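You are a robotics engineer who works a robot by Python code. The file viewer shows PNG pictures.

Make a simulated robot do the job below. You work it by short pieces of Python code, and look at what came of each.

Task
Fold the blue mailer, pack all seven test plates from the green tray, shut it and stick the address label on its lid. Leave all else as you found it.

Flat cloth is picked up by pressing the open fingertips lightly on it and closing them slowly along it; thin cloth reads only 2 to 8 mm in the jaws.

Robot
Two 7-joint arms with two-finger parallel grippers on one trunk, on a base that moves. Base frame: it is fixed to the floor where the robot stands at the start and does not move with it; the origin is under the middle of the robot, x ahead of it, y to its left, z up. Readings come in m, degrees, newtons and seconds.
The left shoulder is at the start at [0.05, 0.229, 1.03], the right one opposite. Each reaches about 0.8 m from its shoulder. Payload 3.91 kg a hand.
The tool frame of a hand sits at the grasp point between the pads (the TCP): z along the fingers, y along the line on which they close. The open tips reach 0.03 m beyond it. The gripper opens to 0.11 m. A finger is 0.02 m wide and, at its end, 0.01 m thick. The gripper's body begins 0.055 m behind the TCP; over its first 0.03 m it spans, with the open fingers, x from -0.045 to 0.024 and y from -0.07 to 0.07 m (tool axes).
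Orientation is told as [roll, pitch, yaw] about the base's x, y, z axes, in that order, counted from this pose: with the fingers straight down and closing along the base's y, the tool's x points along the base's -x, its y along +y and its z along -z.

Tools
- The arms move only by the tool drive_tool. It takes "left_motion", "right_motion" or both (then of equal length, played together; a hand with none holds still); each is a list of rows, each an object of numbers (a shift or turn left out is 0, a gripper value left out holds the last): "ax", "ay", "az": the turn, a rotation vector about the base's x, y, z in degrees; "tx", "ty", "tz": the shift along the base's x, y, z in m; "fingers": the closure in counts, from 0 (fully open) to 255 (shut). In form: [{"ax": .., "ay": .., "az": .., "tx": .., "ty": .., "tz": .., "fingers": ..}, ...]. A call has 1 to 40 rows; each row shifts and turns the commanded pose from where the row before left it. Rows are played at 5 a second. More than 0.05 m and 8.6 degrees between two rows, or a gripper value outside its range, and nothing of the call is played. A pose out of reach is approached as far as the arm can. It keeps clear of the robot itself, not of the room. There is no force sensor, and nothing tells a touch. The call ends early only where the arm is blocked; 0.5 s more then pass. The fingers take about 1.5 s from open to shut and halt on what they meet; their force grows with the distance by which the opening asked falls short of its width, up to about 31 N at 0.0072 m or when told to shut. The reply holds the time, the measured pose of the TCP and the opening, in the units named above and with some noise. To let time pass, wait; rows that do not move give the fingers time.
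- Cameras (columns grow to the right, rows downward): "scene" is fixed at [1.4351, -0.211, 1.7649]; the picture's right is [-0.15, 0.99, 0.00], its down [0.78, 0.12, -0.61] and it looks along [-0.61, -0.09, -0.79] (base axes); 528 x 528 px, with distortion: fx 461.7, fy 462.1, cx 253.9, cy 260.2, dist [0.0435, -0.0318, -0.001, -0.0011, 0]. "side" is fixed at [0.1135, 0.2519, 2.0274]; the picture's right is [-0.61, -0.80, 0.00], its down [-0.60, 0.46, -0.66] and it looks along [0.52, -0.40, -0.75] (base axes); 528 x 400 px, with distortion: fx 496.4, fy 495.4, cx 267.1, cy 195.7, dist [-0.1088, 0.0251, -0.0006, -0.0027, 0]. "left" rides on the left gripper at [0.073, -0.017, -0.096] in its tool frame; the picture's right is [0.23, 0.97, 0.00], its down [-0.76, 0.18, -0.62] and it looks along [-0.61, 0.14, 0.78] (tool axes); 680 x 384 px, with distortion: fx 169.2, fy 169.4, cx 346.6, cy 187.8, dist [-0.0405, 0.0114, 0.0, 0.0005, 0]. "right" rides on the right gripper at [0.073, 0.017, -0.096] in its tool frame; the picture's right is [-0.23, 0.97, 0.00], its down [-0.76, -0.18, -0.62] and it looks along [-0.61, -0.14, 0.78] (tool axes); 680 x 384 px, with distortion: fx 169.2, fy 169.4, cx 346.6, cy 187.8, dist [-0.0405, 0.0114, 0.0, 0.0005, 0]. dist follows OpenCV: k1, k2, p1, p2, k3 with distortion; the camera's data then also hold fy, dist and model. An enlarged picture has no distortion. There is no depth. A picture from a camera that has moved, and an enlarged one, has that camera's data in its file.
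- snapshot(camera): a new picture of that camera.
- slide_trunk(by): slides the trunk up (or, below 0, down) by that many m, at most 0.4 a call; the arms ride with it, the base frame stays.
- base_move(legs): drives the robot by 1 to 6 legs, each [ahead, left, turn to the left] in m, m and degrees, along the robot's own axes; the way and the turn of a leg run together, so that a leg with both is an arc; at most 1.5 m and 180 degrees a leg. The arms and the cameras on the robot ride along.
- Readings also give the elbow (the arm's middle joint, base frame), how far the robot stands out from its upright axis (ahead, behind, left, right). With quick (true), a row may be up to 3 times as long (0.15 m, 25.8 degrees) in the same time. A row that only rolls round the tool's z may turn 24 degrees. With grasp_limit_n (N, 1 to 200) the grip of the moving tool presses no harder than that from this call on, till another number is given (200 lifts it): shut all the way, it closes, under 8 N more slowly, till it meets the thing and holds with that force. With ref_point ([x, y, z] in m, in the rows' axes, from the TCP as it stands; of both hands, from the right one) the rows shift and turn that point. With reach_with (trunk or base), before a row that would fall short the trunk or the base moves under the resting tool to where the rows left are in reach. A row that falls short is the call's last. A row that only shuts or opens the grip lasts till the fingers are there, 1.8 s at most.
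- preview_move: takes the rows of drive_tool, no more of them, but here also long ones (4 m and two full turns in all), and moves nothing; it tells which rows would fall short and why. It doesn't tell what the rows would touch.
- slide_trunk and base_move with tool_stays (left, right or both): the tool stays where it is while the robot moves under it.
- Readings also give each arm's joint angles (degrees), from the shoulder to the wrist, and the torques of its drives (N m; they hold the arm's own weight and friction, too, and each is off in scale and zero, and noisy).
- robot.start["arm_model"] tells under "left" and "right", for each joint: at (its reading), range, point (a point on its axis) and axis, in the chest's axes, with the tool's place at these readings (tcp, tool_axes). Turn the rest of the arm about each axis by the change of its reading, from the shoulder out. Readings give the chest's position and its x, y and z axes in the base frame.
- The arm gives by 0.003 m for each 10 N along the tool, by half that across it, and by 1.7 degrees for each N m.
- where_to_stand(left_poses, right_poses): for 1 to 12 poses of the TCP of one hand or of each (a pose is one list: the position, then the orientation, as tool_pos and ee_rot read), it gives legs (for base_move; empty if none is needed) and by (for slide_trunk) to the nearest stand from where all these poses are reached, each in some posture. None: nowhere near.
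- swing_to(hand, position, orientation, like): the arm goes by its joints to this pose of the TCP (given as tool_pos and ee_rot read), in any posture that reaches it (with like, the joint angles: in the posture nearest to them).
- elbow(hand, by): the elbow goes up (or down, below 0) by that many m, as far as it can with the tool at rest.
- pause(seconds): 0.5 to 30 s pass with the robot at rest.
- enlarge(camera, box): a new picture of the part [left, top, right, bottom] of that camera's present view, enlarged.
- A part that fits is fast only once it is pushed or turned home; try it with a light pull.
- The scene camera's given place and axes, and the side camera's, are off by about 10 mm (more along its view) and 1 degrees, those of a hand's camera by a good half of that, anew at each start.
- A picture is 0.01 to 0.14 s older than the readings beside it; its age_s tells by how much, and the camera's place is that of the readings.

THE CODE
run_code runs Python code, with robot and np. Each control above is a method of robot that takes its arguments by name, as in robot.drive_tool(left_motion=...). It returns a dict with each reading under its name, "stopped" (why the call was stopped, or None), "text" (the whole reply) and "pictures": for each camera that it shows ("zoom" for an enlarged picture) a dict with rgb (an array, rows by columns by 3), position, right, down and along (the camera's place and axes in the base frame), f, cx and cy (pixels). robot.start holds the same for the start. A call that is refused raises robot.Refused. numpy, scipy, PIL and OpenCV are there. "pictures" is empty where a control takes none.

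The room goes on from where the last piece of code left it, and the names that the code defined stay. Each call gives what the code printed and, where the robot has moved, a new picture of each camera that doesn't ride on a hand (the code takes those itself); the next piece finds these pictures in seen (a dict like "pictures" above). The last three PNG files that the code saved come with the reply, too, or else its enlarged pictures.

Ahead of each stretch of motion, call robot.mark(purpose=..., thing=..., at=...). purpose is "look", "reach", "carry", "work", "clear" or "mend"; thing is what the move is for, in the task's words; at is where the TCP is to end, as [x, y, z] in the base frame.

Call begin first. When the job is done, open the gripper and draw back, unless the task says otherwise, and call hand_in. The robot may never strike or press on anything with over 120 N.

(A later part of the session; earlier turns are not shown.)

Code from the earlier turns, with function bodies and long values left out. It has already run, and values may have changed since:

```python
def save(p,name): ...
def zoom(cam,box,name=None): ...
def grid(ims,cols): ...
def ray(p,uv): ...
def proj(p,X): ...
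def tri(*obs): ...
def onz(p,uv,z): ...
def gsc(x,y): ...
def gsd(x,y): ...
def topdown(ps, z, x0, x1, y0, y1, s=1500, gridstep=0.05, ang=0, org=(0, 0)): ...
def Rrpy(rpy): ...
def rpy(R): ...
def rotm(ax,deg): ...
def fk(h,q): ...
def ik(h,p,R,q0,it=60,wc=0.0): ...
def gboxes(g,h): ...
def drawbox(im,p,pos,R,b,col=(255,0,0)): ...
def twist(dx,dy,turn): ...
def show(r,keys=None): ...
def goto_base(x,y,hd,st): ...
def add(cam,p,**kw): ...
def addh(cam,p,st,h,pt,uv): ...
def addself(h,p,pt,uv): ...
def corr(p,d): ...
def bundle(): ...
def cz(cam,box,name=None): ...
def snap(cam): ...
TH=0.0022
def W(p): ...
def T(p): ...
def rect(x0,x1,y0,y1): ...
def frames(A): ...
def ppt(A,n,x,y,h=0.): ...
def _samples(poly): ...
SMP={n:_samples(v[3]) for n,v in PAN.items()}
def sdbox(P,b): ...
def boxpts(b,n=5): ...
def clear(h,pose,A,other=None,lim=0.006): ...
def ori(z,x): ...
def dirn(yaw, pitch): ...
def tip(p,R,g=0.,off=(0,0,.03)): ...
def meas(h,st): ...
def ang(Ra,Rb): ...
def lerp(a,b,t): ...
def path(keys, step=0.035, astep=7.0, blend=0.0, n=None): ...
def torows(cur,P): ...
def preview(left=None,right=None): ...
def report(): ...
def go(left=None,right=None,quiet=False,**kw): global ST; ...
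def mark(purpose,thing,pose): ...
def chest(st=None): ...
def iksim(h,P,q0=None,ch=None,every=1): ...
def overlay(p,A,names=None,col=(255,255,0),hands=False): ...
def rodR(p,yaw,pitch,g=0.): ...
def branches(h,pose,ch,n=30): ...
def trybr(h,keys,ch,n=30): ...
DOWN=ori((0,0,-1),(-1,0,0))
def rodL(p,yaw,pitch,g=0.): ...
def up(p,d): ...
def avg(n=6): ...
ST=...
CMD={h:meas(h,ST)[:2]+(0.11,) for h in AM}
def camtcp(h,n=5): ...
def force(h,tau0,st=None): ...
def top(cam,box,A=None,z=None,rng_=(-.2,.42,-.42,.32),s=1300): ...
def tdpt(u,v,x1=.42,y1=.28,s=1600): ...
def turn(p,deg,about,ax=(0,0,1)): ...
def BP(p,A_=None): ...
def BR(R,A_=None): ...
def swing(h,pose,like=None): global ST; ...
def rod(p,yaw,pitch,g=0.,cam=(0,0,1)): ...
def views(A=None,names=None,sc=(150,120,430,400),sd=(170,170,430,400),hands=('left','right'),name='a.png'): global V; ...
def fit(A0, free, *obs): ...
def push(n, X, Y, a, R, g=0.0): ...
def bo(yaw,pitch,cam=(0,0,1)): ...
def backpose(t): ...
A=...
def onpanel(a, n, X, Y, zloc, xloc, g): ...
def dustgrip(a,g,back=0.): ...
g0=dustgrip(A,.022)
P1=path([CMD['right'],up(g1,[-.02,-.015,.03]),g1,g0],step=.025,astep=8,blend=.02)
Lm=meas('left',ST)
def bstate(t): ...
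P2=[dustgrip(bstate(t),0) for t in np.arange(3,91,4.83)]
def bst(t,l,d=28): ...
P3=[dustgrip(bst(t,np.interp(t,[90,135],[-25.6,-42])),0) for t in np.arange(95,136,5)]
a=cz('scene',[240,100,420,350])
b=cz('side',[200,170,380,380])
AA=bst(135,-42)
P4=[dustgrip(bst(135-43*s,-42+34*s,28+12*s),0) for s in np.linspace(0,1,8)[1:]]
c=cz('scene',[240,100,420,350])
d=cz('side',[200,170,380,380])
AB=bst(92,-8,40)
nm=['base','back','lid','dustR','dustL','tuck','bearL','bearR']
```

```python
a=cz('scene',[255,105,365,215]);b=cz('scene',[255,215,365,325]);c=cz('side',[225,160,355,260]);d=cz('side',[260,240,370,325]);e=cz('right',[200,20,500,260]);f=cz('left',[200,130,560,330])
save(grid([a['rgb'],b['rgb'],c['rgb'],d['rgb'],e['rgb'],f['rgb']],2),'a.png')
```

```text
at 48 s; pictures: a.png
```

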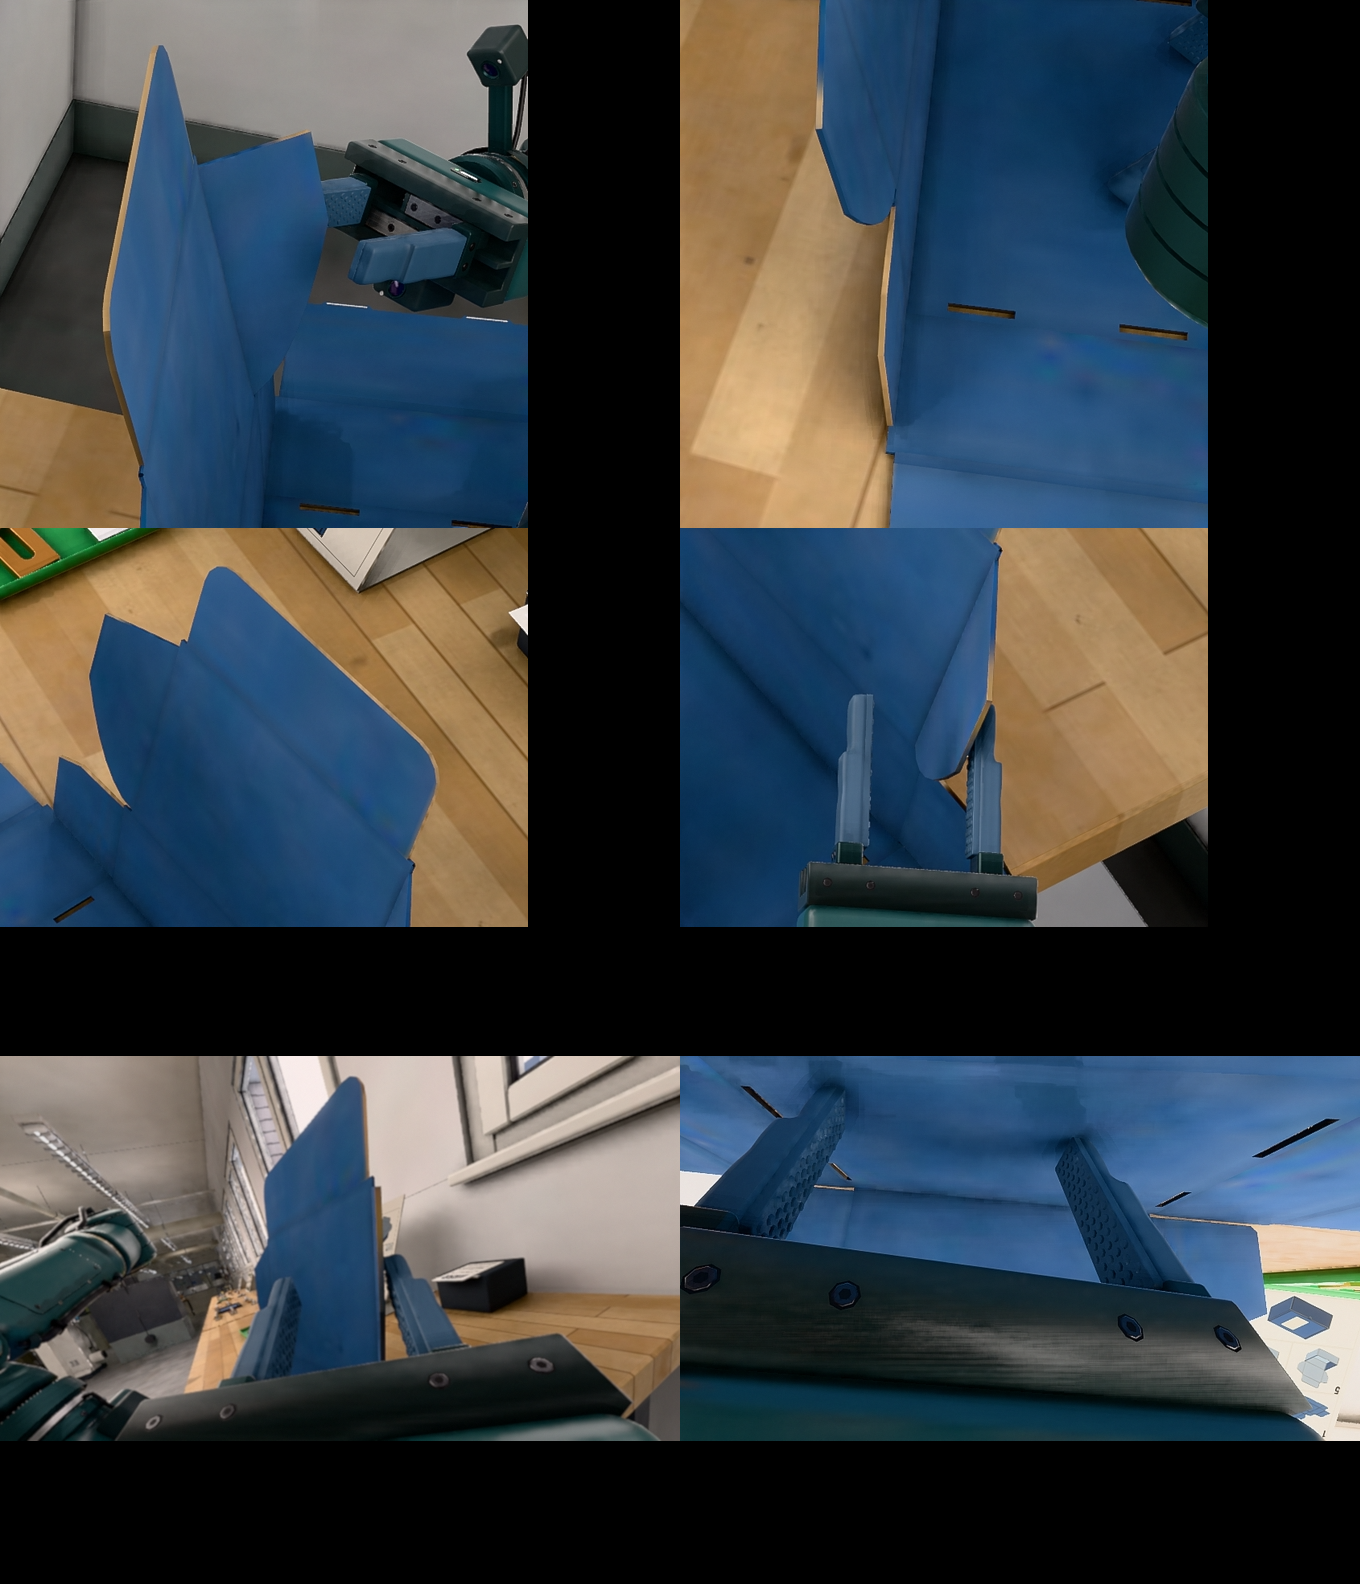

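```python
A1=fit(dict(A,back=85,lid=-15,dustR=50),['x','y','yaw','back','lid','dustR','dustL','bearL','tuck'],
 (a,dict(duR2=(310,132),duR1=(327,222),sRB=(330,510),lidL=(142,475),tuR=(160,47))),
 (b,dict(sLB=(301,311),sLF=(473,332),duL2=(140,130),duL1=(166,216),beL=(202,357),bwL=(212,208))),
 (c,dict(duL2=(106,87),duL1=(90,149),beL=(62,230),lidL=(184,113),lidR=(413,335),sLB=(74,381))),
 (d,dict(duR2=(309,174),lidR=(319,20))))
print(clear('right',meas('right',ST),A1,lim=.01))
```

```text
{'x': 0.0053, 'y': -0.094, 'yaw': 9.0, 'back': 81.0, 'lid': -6.3, 'dustR': 40.7, 'dustL': 0.1, 'bearL': 0.8, 'tuck': -0.9} rms 1.0 {}
{'tip+:dustR': -0.1, 'fing+:dustR': 2.5}
at 48 s; pictures: none, as the robot has not moved
```

```python
A=A1
from scipy.spatial import cKDTree
def pdist(a,n1,n2):
    F=frames(a);P=SMP[n1]@F[n1][0].T+F[n1][1];Q=SMP[n2]@F[n2][0].T+F[n2][1]
    return cKDTree(P).query(Q)[0].min()
for bk,du in ((81,41),(88,41),(88,25),(88,15)):
    print(bk,du,[round(pdist(dict(A,back=bk,dustR=du,sideR=s,stripR=t/2,innerR=t/2),'dustR','innerR')*1000) for s,t in ((40,0),(50,0),(60,0),(70,0),(80,0),(90,0),(90,20),(90,45))])
def dg(t,l,d,g=0,back=0): return dustgrip(dict(A,back=t,lid=l,dustR=d),g,back)
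K=[dg(82,-7,40),dg(100,-15,20),dg(120,-26,5),dg(140,-36,-3)]
P5=path(K,step=.015,astep=6);P6=path([K[-1],dg(115,-20,5),dg(88,-6,15)],step=.02,astep=7)
iksim('right',P5+P6,every=3);preview(right=P5+P6)
Lm=meas('left',ST);aa=dict(A,back=140,lid=-36,dustR=-3);print(clear('right',K[-1],aa,Lm,lim=.012),clear('left',Lm,aa,lim=.012))
```

```text
81 41 [71, 56, 39, 14, 1, 7, 8, 9]
88 41 [71, 55, 38, 13, 1, 2, 1, 1]
88 25 [66, 50, 30, 2, 1, 2, 3, 3]
88 15 [64, 47, 25, 0, 1, 4, 4, 5]
0 [ 33  40 -33 103 -36  25 -74] err 0.0000 margin 41 elbow [-0.24 -0.54  0.03]
3 [ 33  33 -27  91 -30  53 -82] err 0.0000 margin 53 elbow [-0.23 -0.52  0.02]
6 [ 37  30 -28  80 -26  76 -89] err 0.0000 margin 39 elbow [-0.21 -0.5   0.02]
9 [ 39  30 -31  77 -24  82 -94] err 0.0000 margin 33 elbow [-0.2  -0.5   0.03]
12 [ 40  32 -32  81 -25  63 -84] err 0.0000 margin 52 elbow [-0.2  -0.51  0.03]
13 [ 41  32 -33  82 -26  57 -80] err 0.0000 margin 55 elbow [-0.2  -0.51  0.04]
right 14 every row is in reach
{'tip+:dustR': -1.1, 'fing+:dustR': -1.1, 'tip-:dustR': -1.1, 'fing-:dustR': -1.1} {'tip+:base': 2.7, 'tip-:base': 3.1, 'tip+:table': 4.9, 'tip-:table': 5.0}
at 48 s; pictures: scene, side
```

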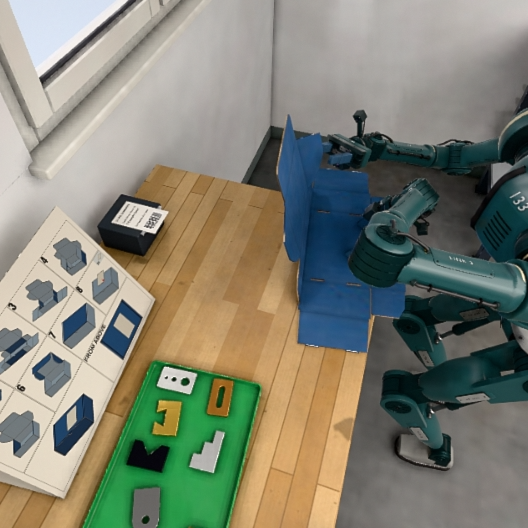

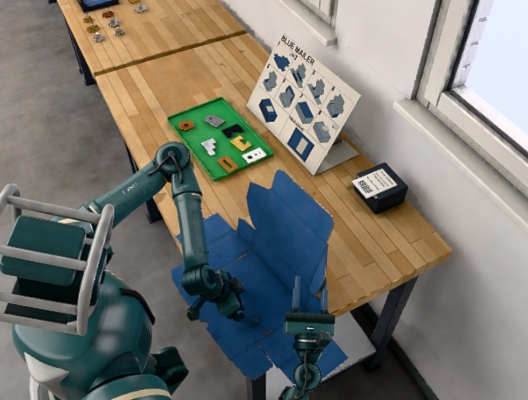

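```python
K=[dg(81,-6.3,40.7),dg(100,-22,20),dg(120,-37,0),dg(140,-50,-14)]
P5=path(K,step=.012,astep=6);P6=path([K[-1],dg(115,-36,-4),dg(88,-20,6)],step=.02,astep=7)
aa=dict(A,back=140,lid=-50,dustR=-14);print(clear('right',K[-1],aa,Lm,lim=.012))
P0=path([CMD['right'],dg(81,-6.3,40.7,.008)],step=.01)
preview(right=P0+P5+P6)
mark('work','blue mailer back wall',K[-1])
go(right=P0+[K[0]],quiet=True);print(ST['right_finger_gap'])
go(right=P5);print(ST['right_joint torques'])
a=cz('scene',[240,100,420,350]);b=cz('side',[200,170,380,380])
go(right=P6)
go(right=[(P6[-1][0],P6[-1][1],.04)])
c=cz('scene',[240,100,420,350]);d=cz('side',[200,150,380,380]);AB=dict(A,back=88,lid=-20,dustR=6)
save(grid([overlay(a,aa,nm),overlay(b,aa,nm),overlay(c,AB,nm),overlay(d,AB,nm)],2),'a.png')
```

```text
{'tip+:dustR': -1.1, 'fing+:dustR': -1.1, 'tip-:dustR': -1.1, 'fing-:dustR': -1.1}
right 18 every row is in reach
0.0023
left tcp [-0.0436 -0.1194  0.0365] err mm [ 0.7 -0.   7.3] rot [-0.1 -0.6 -0.3] gap 0.1004 q [104.4, 16.1, -108.2, 124.7, -116.6, 78.9, -70.4]
right tcp [ 0.0623 -0.254   0.1382] err mm [ 0.6 -1.3  4.1] rot [ 0.7 -1.4 -0.2] gap 0.0022 q [47.2, 23.8, -34.8, 61.2, -23.6, 96.2, -82.8]
[8.15, -0.13, 0.2, 3.98, -1.01, 0.63, 0.63]
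left tcp [-0.0435 -0.1191  0.0365] err mm [0.9 0.3 7.3] rot [-0.2 -0.6  0. ] gap 0.1004 q [104.5, 16.1, -108.2, 124.6, -116.5, 79.0, -70.3]
right tcp [ 0.1377 -0.241   0.1586] err mm [ 0.4  1.1 -1.2] rot [ 0.5 -0.  -0.1] gap 0.0023 q [47.5, 28.2, -35.9, 69.4, -26.4, 64.3, -65.4]
left tcp [-0.0435 -0.1191  0.0364] err mm [0.9 0.3 7.2] rot [-0.2 -0.6  0. ] gap 0.1004 q [104.5, 16.0, -108.2, 124.6, -116.6, 79.1, -70.2]
right tcp [ 0.1375 -0.2387  0.1604] err mm [0.1 3.4 0.6] rot [ 0.  -0.3 -0.1] gap 0.0403 q [47.9, 28.1, -36.2, 69.2, -26.8, 64.3, -65.4]
at 55 s; pictures: scene, side, a.png
```

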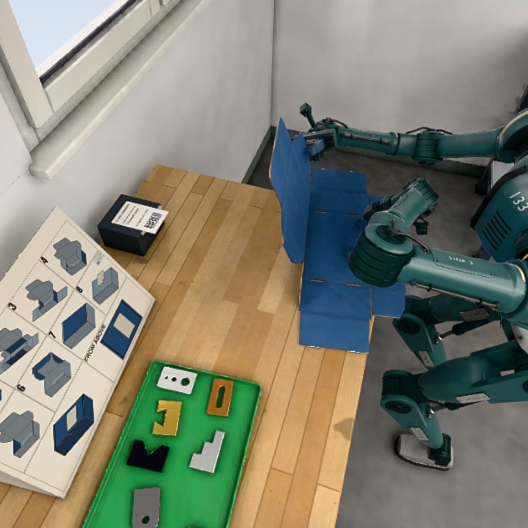

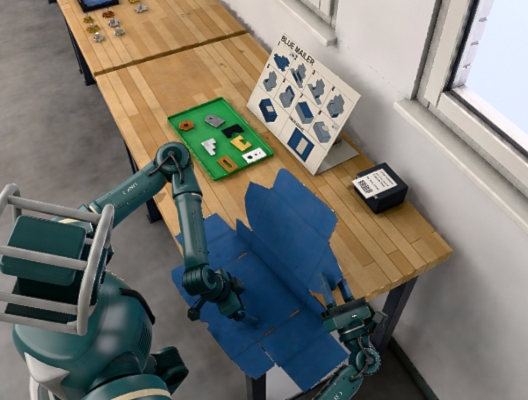

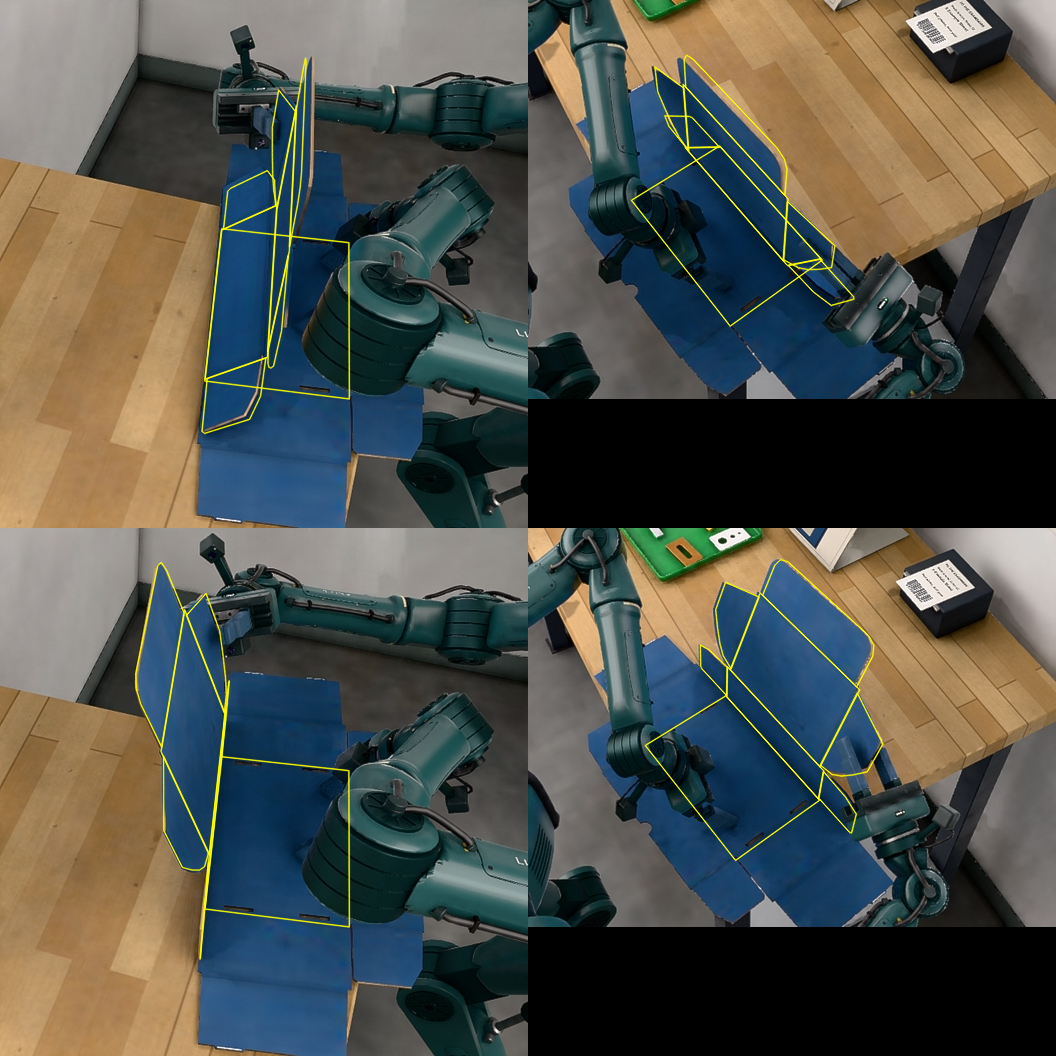

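```python
A=dict(A,back=88,lid=-20,dustR=6,dustL=0,bearL=0,tuck=0,yaw=9.3)
def along(p,d,g=None): return (p[0]+p[1][:,2]*d,p[1],p[2] if g is None else g)
def chk(h,P,a,other=None,lim=.006,skip=()):
    w={}
    for i,p in enumerate(P):
        for k,v in clear(h,p,a[i] if isinstance(a,list) else a,other,lim).items():
            if not any(s in k for s in skip) and v<w.get(k,(99,))[0]: w[k]=(v,i)
    print(h,len(P),'rows; closest',w)
def earpose(n,t,yaws,Zc=.032,r=.056,pitch=22,a=None):
    s=1 if n[-1]=='L' else -1;sx=1 if n[0]=='b' else -1;a=dict(a or A,**{n:t})
    return push(n,sx*(.08+Zc),s*(.119+r),a,bo(np.interp(t,[0,70,140],yaws),pitch)),a
E=[earpose('bearR',t,[92,86,62]) for t in [-8]+list(np.arange(2,139,8.5))]
out=along(CMD['right'],-.06,.03)
e0=E[0][0]
P0=path([CMD['right'],out,(along(e0,-.05)[0]+[.008,0,.02],e0[1],.006),e0],step=.025,blend=.025)
chk('right',P0,A,lim=.008);chk('right',[e[0] for e in E],[e[1] for e in E],Lm)
Pb=path([E[-1][0],along(earpose('bearR',75,[92,86,62])[0],-.03)],step=.02)
preview(right=P0+[e[0] for e in E[1:]]+Pb)
```

```text
right 11 rows; closest {'tip-:bearR': (7.3, 10), 'fing-:bearR': (5.2, 10)}
right 18 rows; closest {'tip-:bearR': (-2.5, 0), 'fing-:bearR': (3.4, 0), 'tip+:bearR': (0.8, 14)}
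right 33 every row is in reach
at 55 s; pictures: scene, side
```

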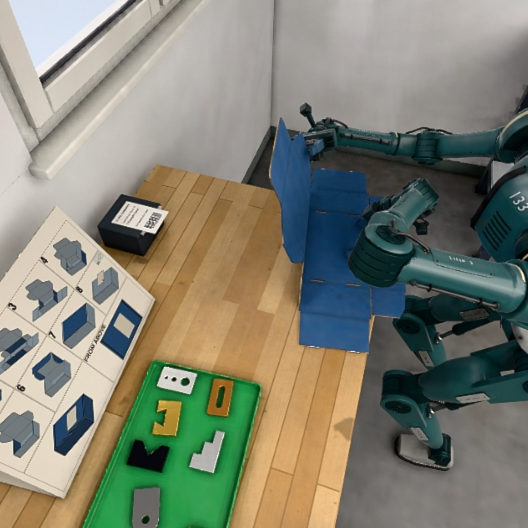

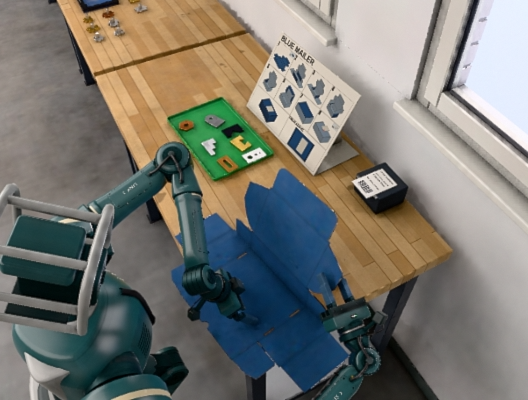

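```python
mark('work','blue mailer right rear ear',E[-1][0])
go(right=P0+[e[0] for e in E[1:]])
print(ST['right_joint torques'])
a=cz('scene',[280,165,370,255]);b=cz('side',[250,270,350,345]);c=cz('left',[220,130,370,230]);aa=E[-1][1]
nm=['base','back','bearR','sideR']
save(grid([overlay(a,aa,nm),overlay(b,aa,nm),overlay(c,aa,nm)],2),'a.png')
```

```text
left tcp [-0.0435 -0.1191  0.0364] err mm [0.9 0.3 7.2] rot [-0.1 -0.6  0.1] gap 0.1004 q [104.4, 16.0, -108.3, 124.6, -116.7, 79.0, -70.2]
right tcp [ 0.0481 -0.1948  0.0458] err mm [ 0.7  1.1 -0. ] rot [ 0.  -0.3  0.1] gap 0.0 q [49.3, 48.7, -59.2, 107.5, -76.6, 35.4, -42.1]
[10.03, 0.82, 5.51, 2.96, 0.19, -0.84, 0.02]
at 61 s; pictures: scene, side, a.png
```

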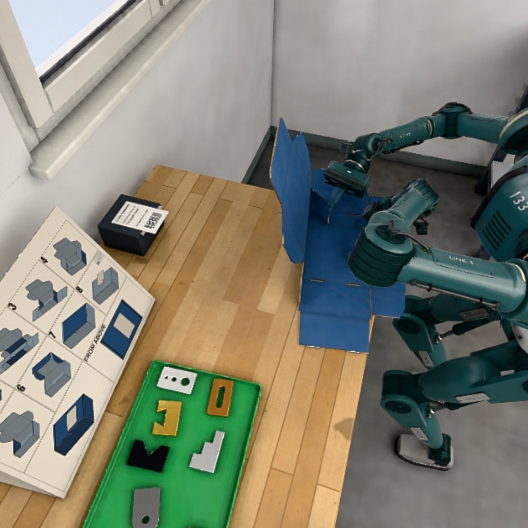

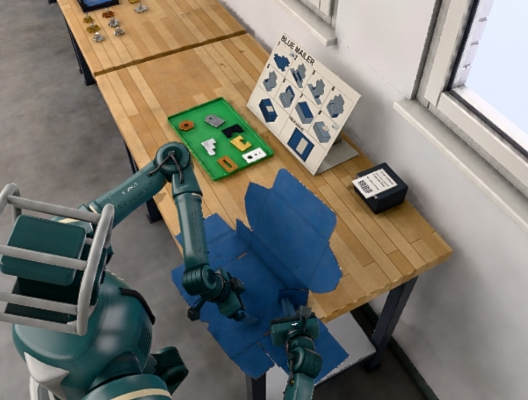

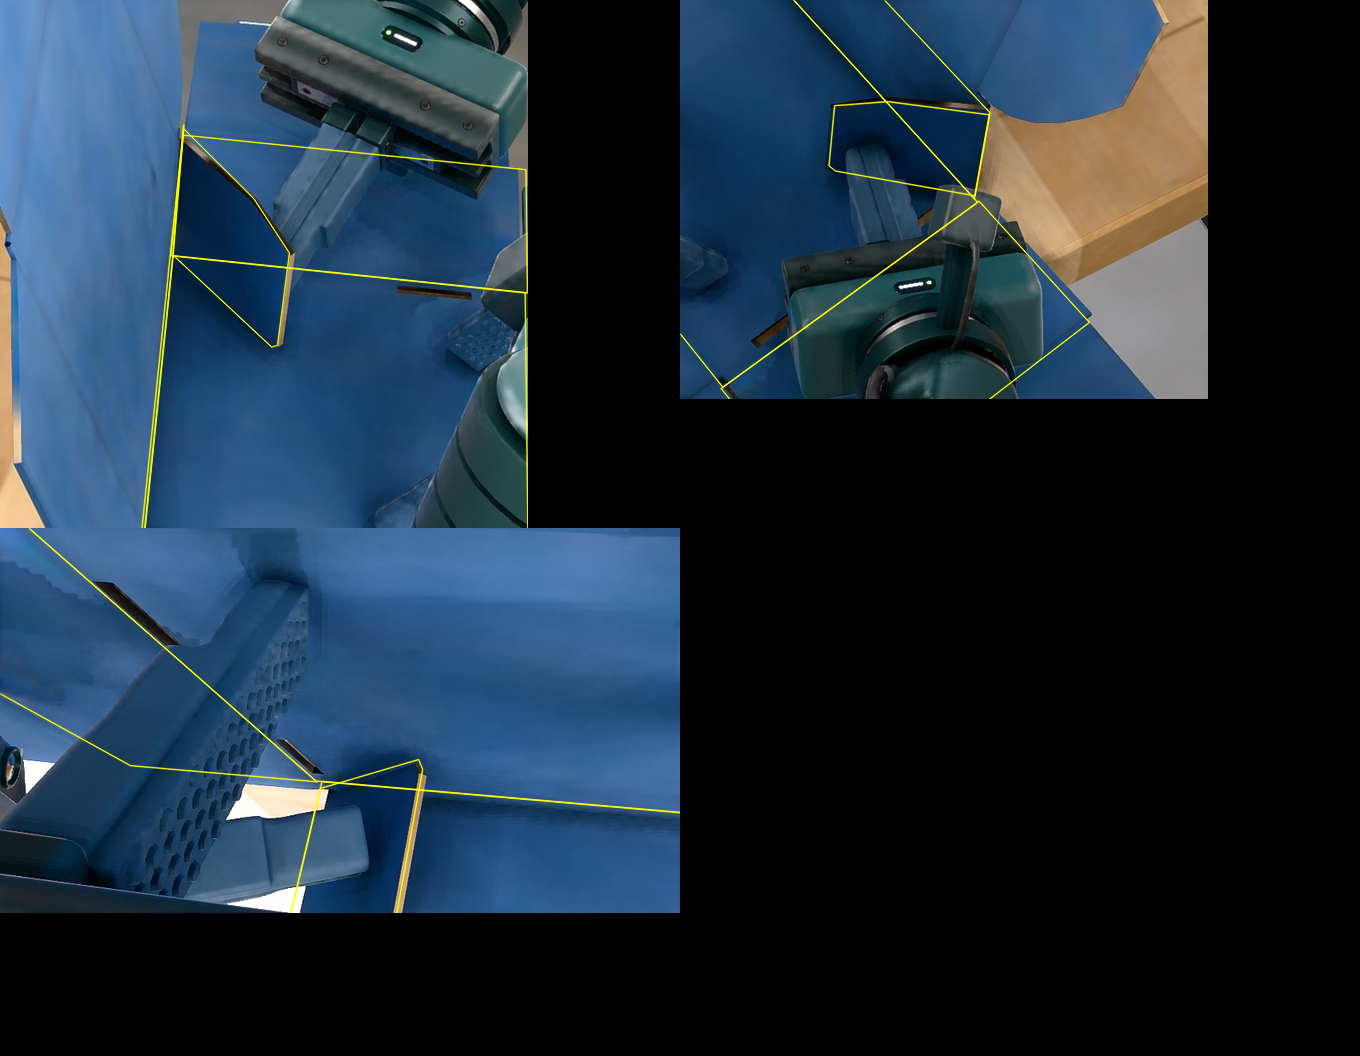

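```python
r1=along(CMD['right'],-.055);r1=up(r1,[-.01,-.015,0])
mark('clear','blue mailer right rear ear',r1)
go(right=path([CMD['right'],r1],step=.02))
aa=dict(A,bearR=90)
a=cz('scene',[280,165,370,255]);b=cz('side',[250,270,350,345]);c=cz('left',[220,130,370,230])
save(grid([overlay(a,aa,nm),overlay(b,aa,nm),overlay(c,aa,nm)],2),'a.png')
```

```text
left tcp [-0.0435 -0.1191  0.0364] err mm [0.9 0.3 7.2] rot [-0.2 -0.6  0. ] gap 0.1004 q [104.4, 16.0, -108.3, 124.6, -116.7, 79.0, -70.2]
right tcp [ 0.0218 -0.2569  0.0676] err mm [0.2 2.5 1.2] rot [ 0.  -0.3 -0. ] gap 0.0 q [44.2, 60.4, -51.6, 113.1, -65.1, 39.1, -50.0]
at 62 s; pictures: scene, side, a.png
```

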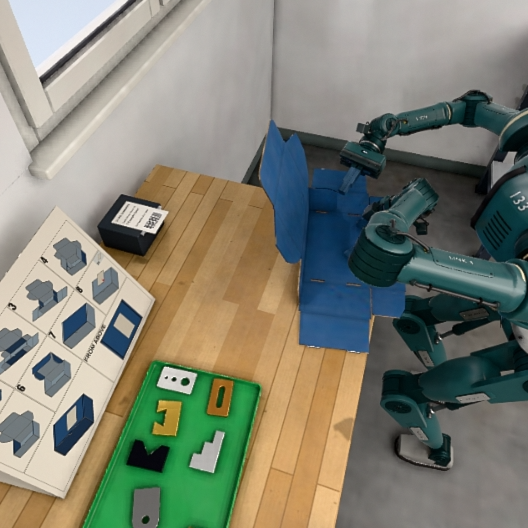

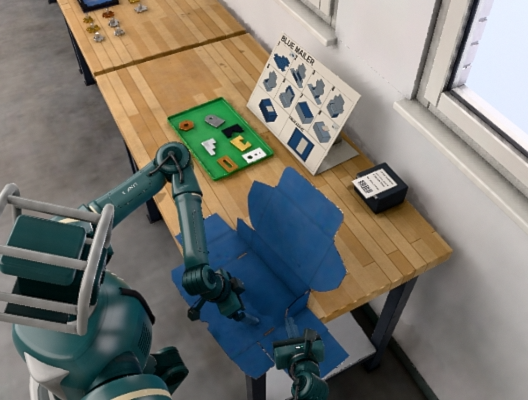

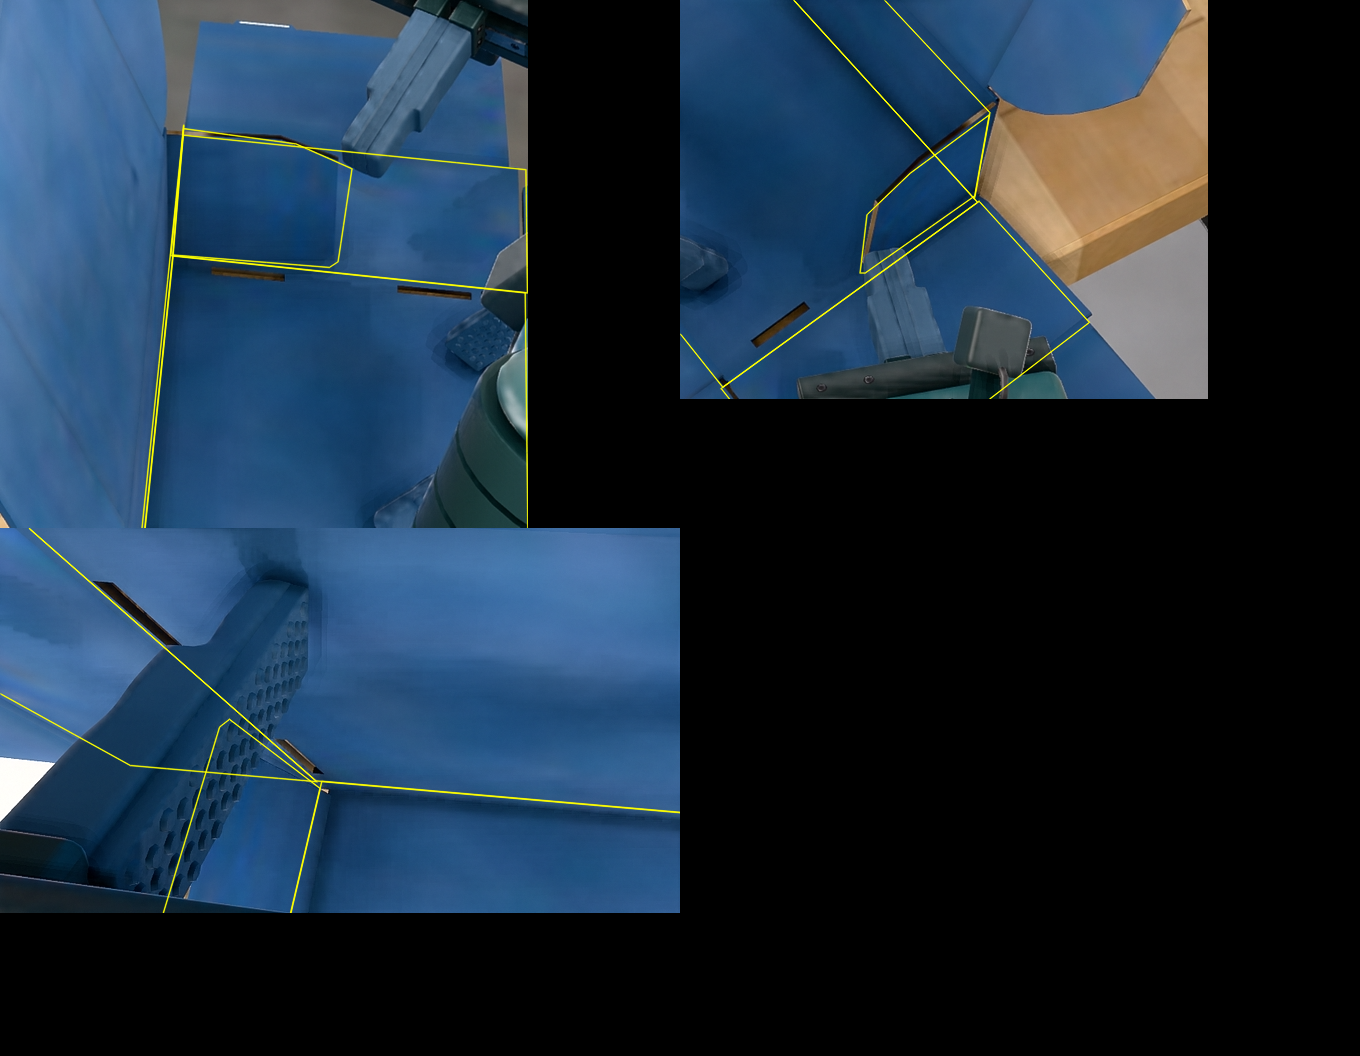

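```python
A=dict(A,bearR=90,back=82,lid=-24)
FZ=.003   # the fingertips meet the board this much higher than drawn
holdV=tip(BP((.010,.04,TH+FZ)),BR(DOWN),.09)
c0=CMD['left']
PL=path([c0,up(c0,.022),up(holdV,[-.008,-.01,.018]),up(holdV,.002)],step=.016,astep=4,blend=.012)+[up(holdV,-.003),up(holdV,-.0065)]
def frontpose(t):
    a=dict(A,front=t);r=np.interp(t,[0,15,45,140],[.075,.075,.066,.064])
    return push('front',-.08-r,-.097,a,bo(np.interp(t,[0,60,140],[64,64,70]),np.interp(t,[0,40,140],[6,10,32]))),a
Fp=[frontpose(t) for t in np.arange(0,139,6.9)]
f0=up(Fp[0][0],-.008)
fa=up(along(f0,-.05),BP((-.015,0,0))-BP((0,0,0)))
PR=path([CMD['right'],(fa[0]+[0,0,.07],fa[1],0),fa,f0],step=.025,blend=.03)
chk('left',PL[:-2],A,lim=.008);chk('right',PR,A,lim=.012);chk('right',[f[0] for f in Fp],[f[1] for f in Fp],holdV,lim=.008);chk('left',[holdV]*len(Fp),[f[1] for f in Fp],skip=('base','table'),lim=.015)
preview(left=PL,right=PR+[f[0] for f in Fp]);iksim('right',PR+[f[0] for f in Fp],every=5);
```

```text
left 11 rows; closest {'tip+:base': (5.0, 10), 'tip-:base': (5.0, 10), 'tip+:table': (7.2, 10), 'tip-:table': (7.2, 10)}
right 13 rows; closest {'tip+:front': (5.5, 12), 'tip-:front': (6.4, 12), 'tip+:fearR': (4.9, 12), 'fing+:fearR': (3.9, 12), 'tip-:fearR': (7.3, 12), 'fing+:front': (7.8, 12), 'fing-:front': (9.0, 12), 'fing-:fearR': (8.8, 12), 'body:fearR': (0.4, 12), 'tip+:table': (8.1, 12)}
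right 21 rows; closest {'tip+:front': (-2.4, 0), 'fing+:front': (5.7, 0), 'tip-:front': (-1.3, 0), 'fing-:front': (7.2, 0), 'tip+:fearR': (-2.9, 0), 'fing+:fearR': (-3.5, 0), 'tip-:fearR': (4.1, 0), 'fing-:fearR': (6.9, 0), 'body:fearR': (1.3, 0)}
left 21 rows; closest {}
left 13 every row is in reach
right 34 every row is in reach
0 [ 39  64 -49 117 -61  36 -54] err 0.0000 margin 27 elbow [-0.29 -0.63  0.12]
5 [  -8   84  -21  134  -15   26 -106] err 0.0000 margin 10 elbow [-0.38 -0.66  0.19]
10 [  -8   82  -42  130    4   31 -143] err 0.0000 margin 14 elbow [-0.38 -0.66  0.17]
15 [  -4   72  -37  133  -25   21 -111] err 0.0000 margin 11 elbow [-0.38 -0.64  0.12]
20 [ 14  76 -45 137 -41  18 -85] err 0.0000 margin 7 elbow [-0.36 -0.65  0.15]
25 [ 40  73 -57 134 -65  25 -49] err 0.0000 margin 10 elbow [-0.31 -0.64  0.15]
30 [ 51  64 -59 126 -73  39 -37] err 0.0000 margin 18 elbow [-0.27 -0.63  0.14]
33 [ 55  59 -61 121 -76  45 -35] err 0.0000 margin 23 elbow [-0.24 -0.61  0.14]
at 62 s; pictures: scene, side
```

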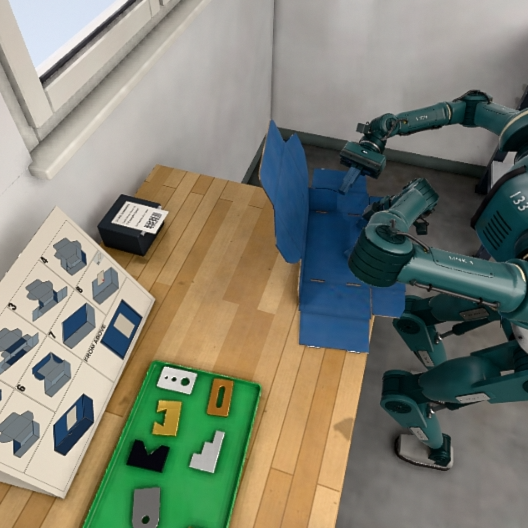

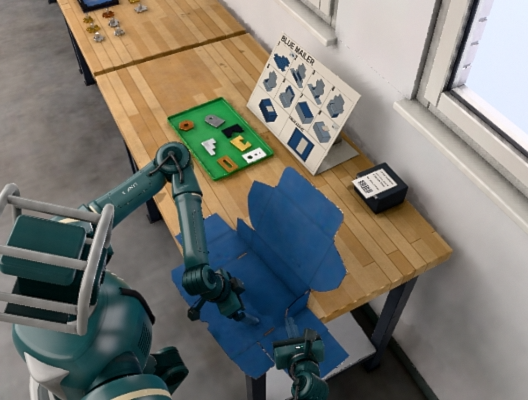

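```python
def frontpose(t):
    a=dict(A,front=t);r=np.interp(t,[0,15,45,140],[.074,.074,.066,.064])
    return push('front',-.08-r,-.088,a,bo(np.interp(t,[0,60,140],[61,62,70]),np.interp(t,[0,40,140],[6,10,32]))),a
Fp=[frontpose(t) for t in np.arange(0,139,6.9)]
f0=up(Fp[0][0],-.008)
fa=up(along(f0,-.045),BP((-.018,0,0))-BP((0,0,0)))
PR=path([CMD['right'],(fa[0]+[0,0,.07],fa[1],0),fa,f0],step=.025,blend=.03)
chk('right',PR,A,lim=.008);chk('right',[f[0] for f in Fp],[f[1] for f in Fp],holdV,lim=.006);preview(right=PR+[f[0] for f in Fp])
mark('reach','blue mailer front wall',f0)
go(left=PL,right=PR)
print(ST['left_joint torques'])
nm=['base','back','lid','bearR','sideR','sideL','front','fearR','fearL']
views(A,nm,sc=(240,110,440,370),sd=(160,190,380,400))
```

```text
right 13 rows; closest {'tip+:front': (4.9, 12), 'tip+:fearR': (5.0, 12), 'fing+:front': (4.7, 12), 'tip-:front': (6.3, 12), 'fing+:fearR': (4.0, 12), 'body:fearR': (-0.8, 12)}
right 21 rows; closest {'tip+:front': (-2.7, 0), 'fing+:front': (-2.4, 0), 'tip-:front': (-1.4, 0), 'tip+:fearR': (-0.1, 0), 'fing+:fearR': (-3.5, 0), 'body:fearR': (-0.7, 0)}
right 34 every row is in reach
left tcp [ 0.0084 -0.0529  0.036 ] err mm [-0.3  0.   7.3] rot [ 0.  -0.3 -0.2] gap 0.0908 q [99.2, 28.1, -102.2, 102.9, -84.0, 80.6, -96.1]
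right tcp [-0.1427 -0.2328 -0.016 ] err mm [-0.2  1.1 -1.2] rot [-0.1 -0.1  0.1] gap 0.0 q [0.2, 69.3, -47.7, 130.0, -11.4, 18.2, -130.3]
[8.93, -0.64, 3.3, -0.43, 0.12, -0.39, 0.06]
at 66 s; pictures: scene, side, a.png
```

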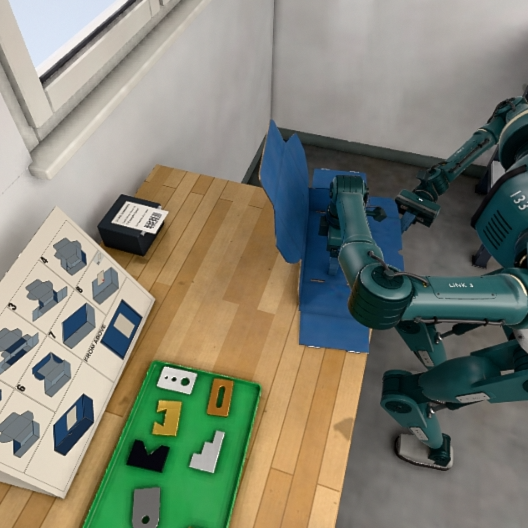

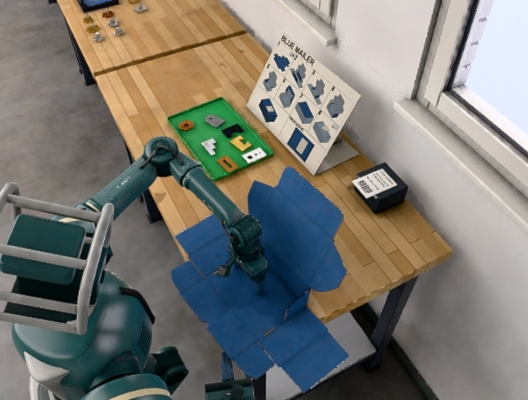

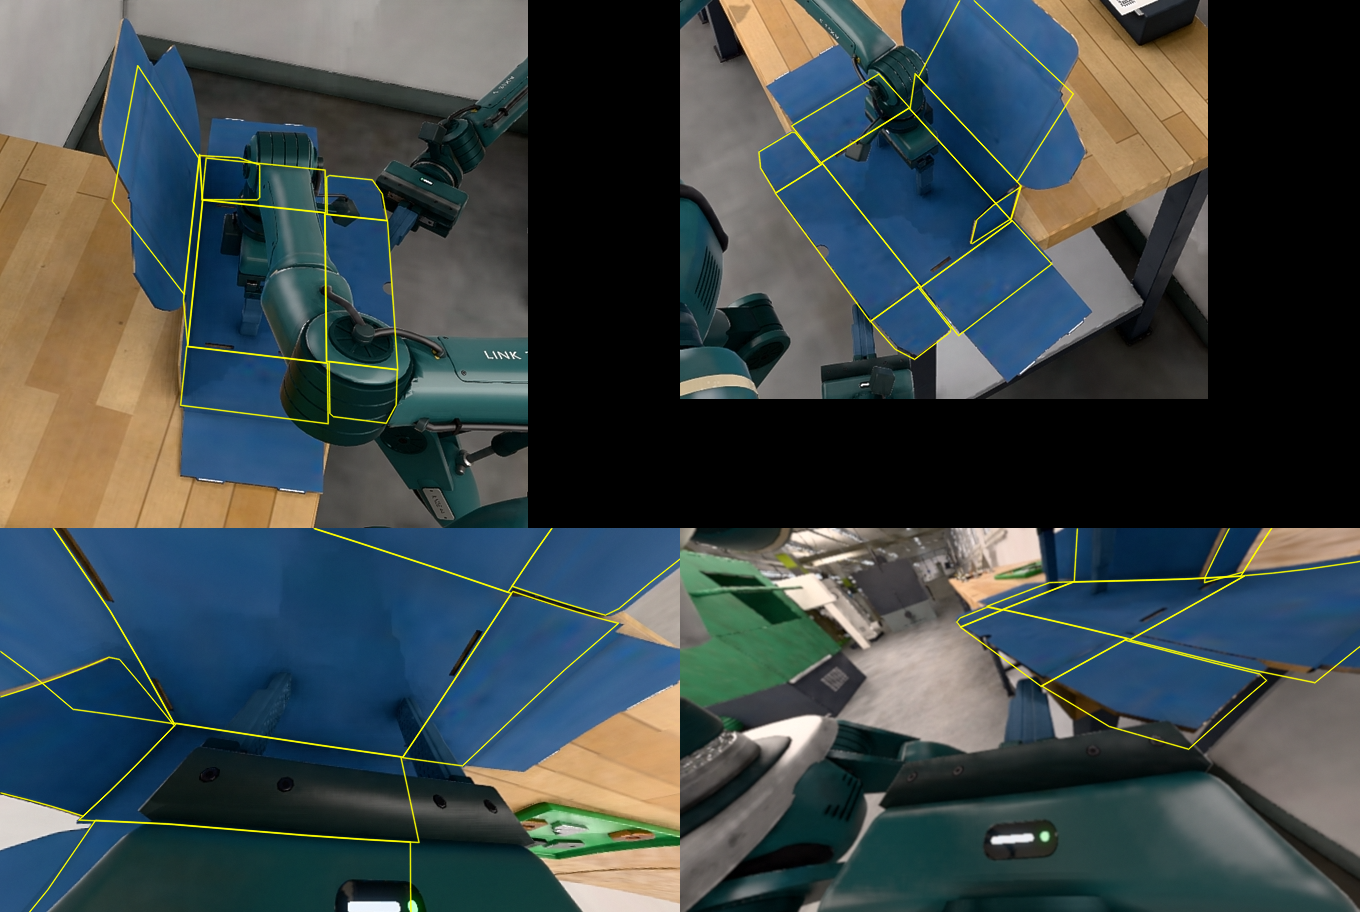

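```python
mark('work','blue mailer front wall',Fp[-1][0])
go(right=[f[0] for f in Fp[:8]],quiet=True)
views(Fp[7][1],nm,sc=(240,110,440,370),sd=(160,190,380,400));report()
```

```text
left tcp [ 0.0095 -0.0517  0.0348] err mm [0.8 1.2 6.1] rot [ 0.  -0.3  0. ] gap 0.0909 q [99.2, 28.0, -102.2, 102.7, -84.0, 80.6, -95.9]
right tcp [-0.1245 -0.23    0.047 ] err mm [-1.3  0.4  0.5] rot [-0.2 -0.1 -0.1] gap 0.0 q [33.6, 78.0, -68.4, 138.9, -25.6, 9.7, -99.7]
at 68 s; pictures: scene, side, a.png
```

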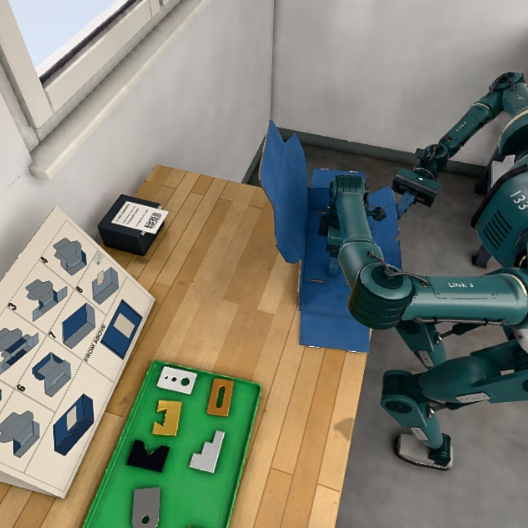

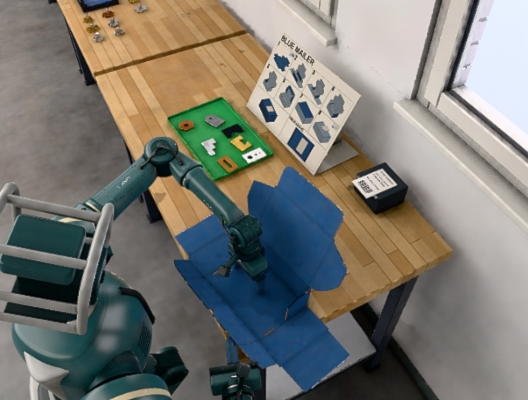

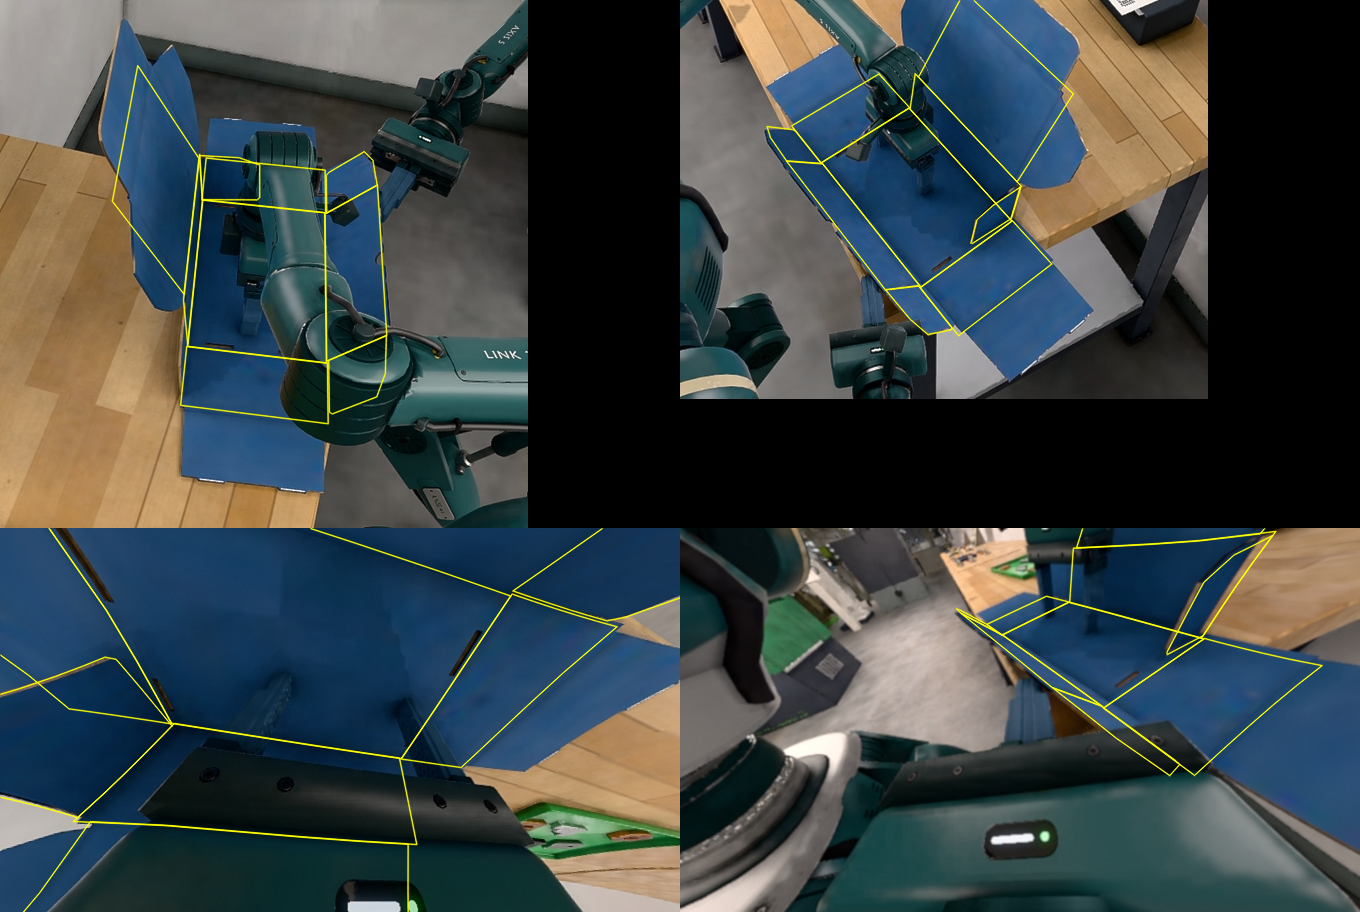

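```python
go(right=[f[0] for f in Fp[8:]]);print(ST['right_joint torques'])
views(Fp[-1][1],nm,sc=(280,150,420,330),sd=(170,230,350,400))
```

```text
left tcp [ 0.01   -0.0518  0.0348] err mm [1.3 1.2 6.1] rot [ 0.1 -0.5  0.1] gap 0.0909 q [99.4, 28.0, -102.0, 102.6, -83.8, 80.8, -95.9]
right tcp [-0.0285 -0.2102  0.0716] err mm [-2.9  2.4  2.7] rot [-0.1  0.1  0.1] gap 0.0 q [93.9, 60.4, -106.2, 122.1, -57.3, 26.2, -44.8]
[9.06, -0.11, 6.32, -0.73, -0.16, -1.5, -0.06]
at 71 s; pictures: scene, side, a.png
```

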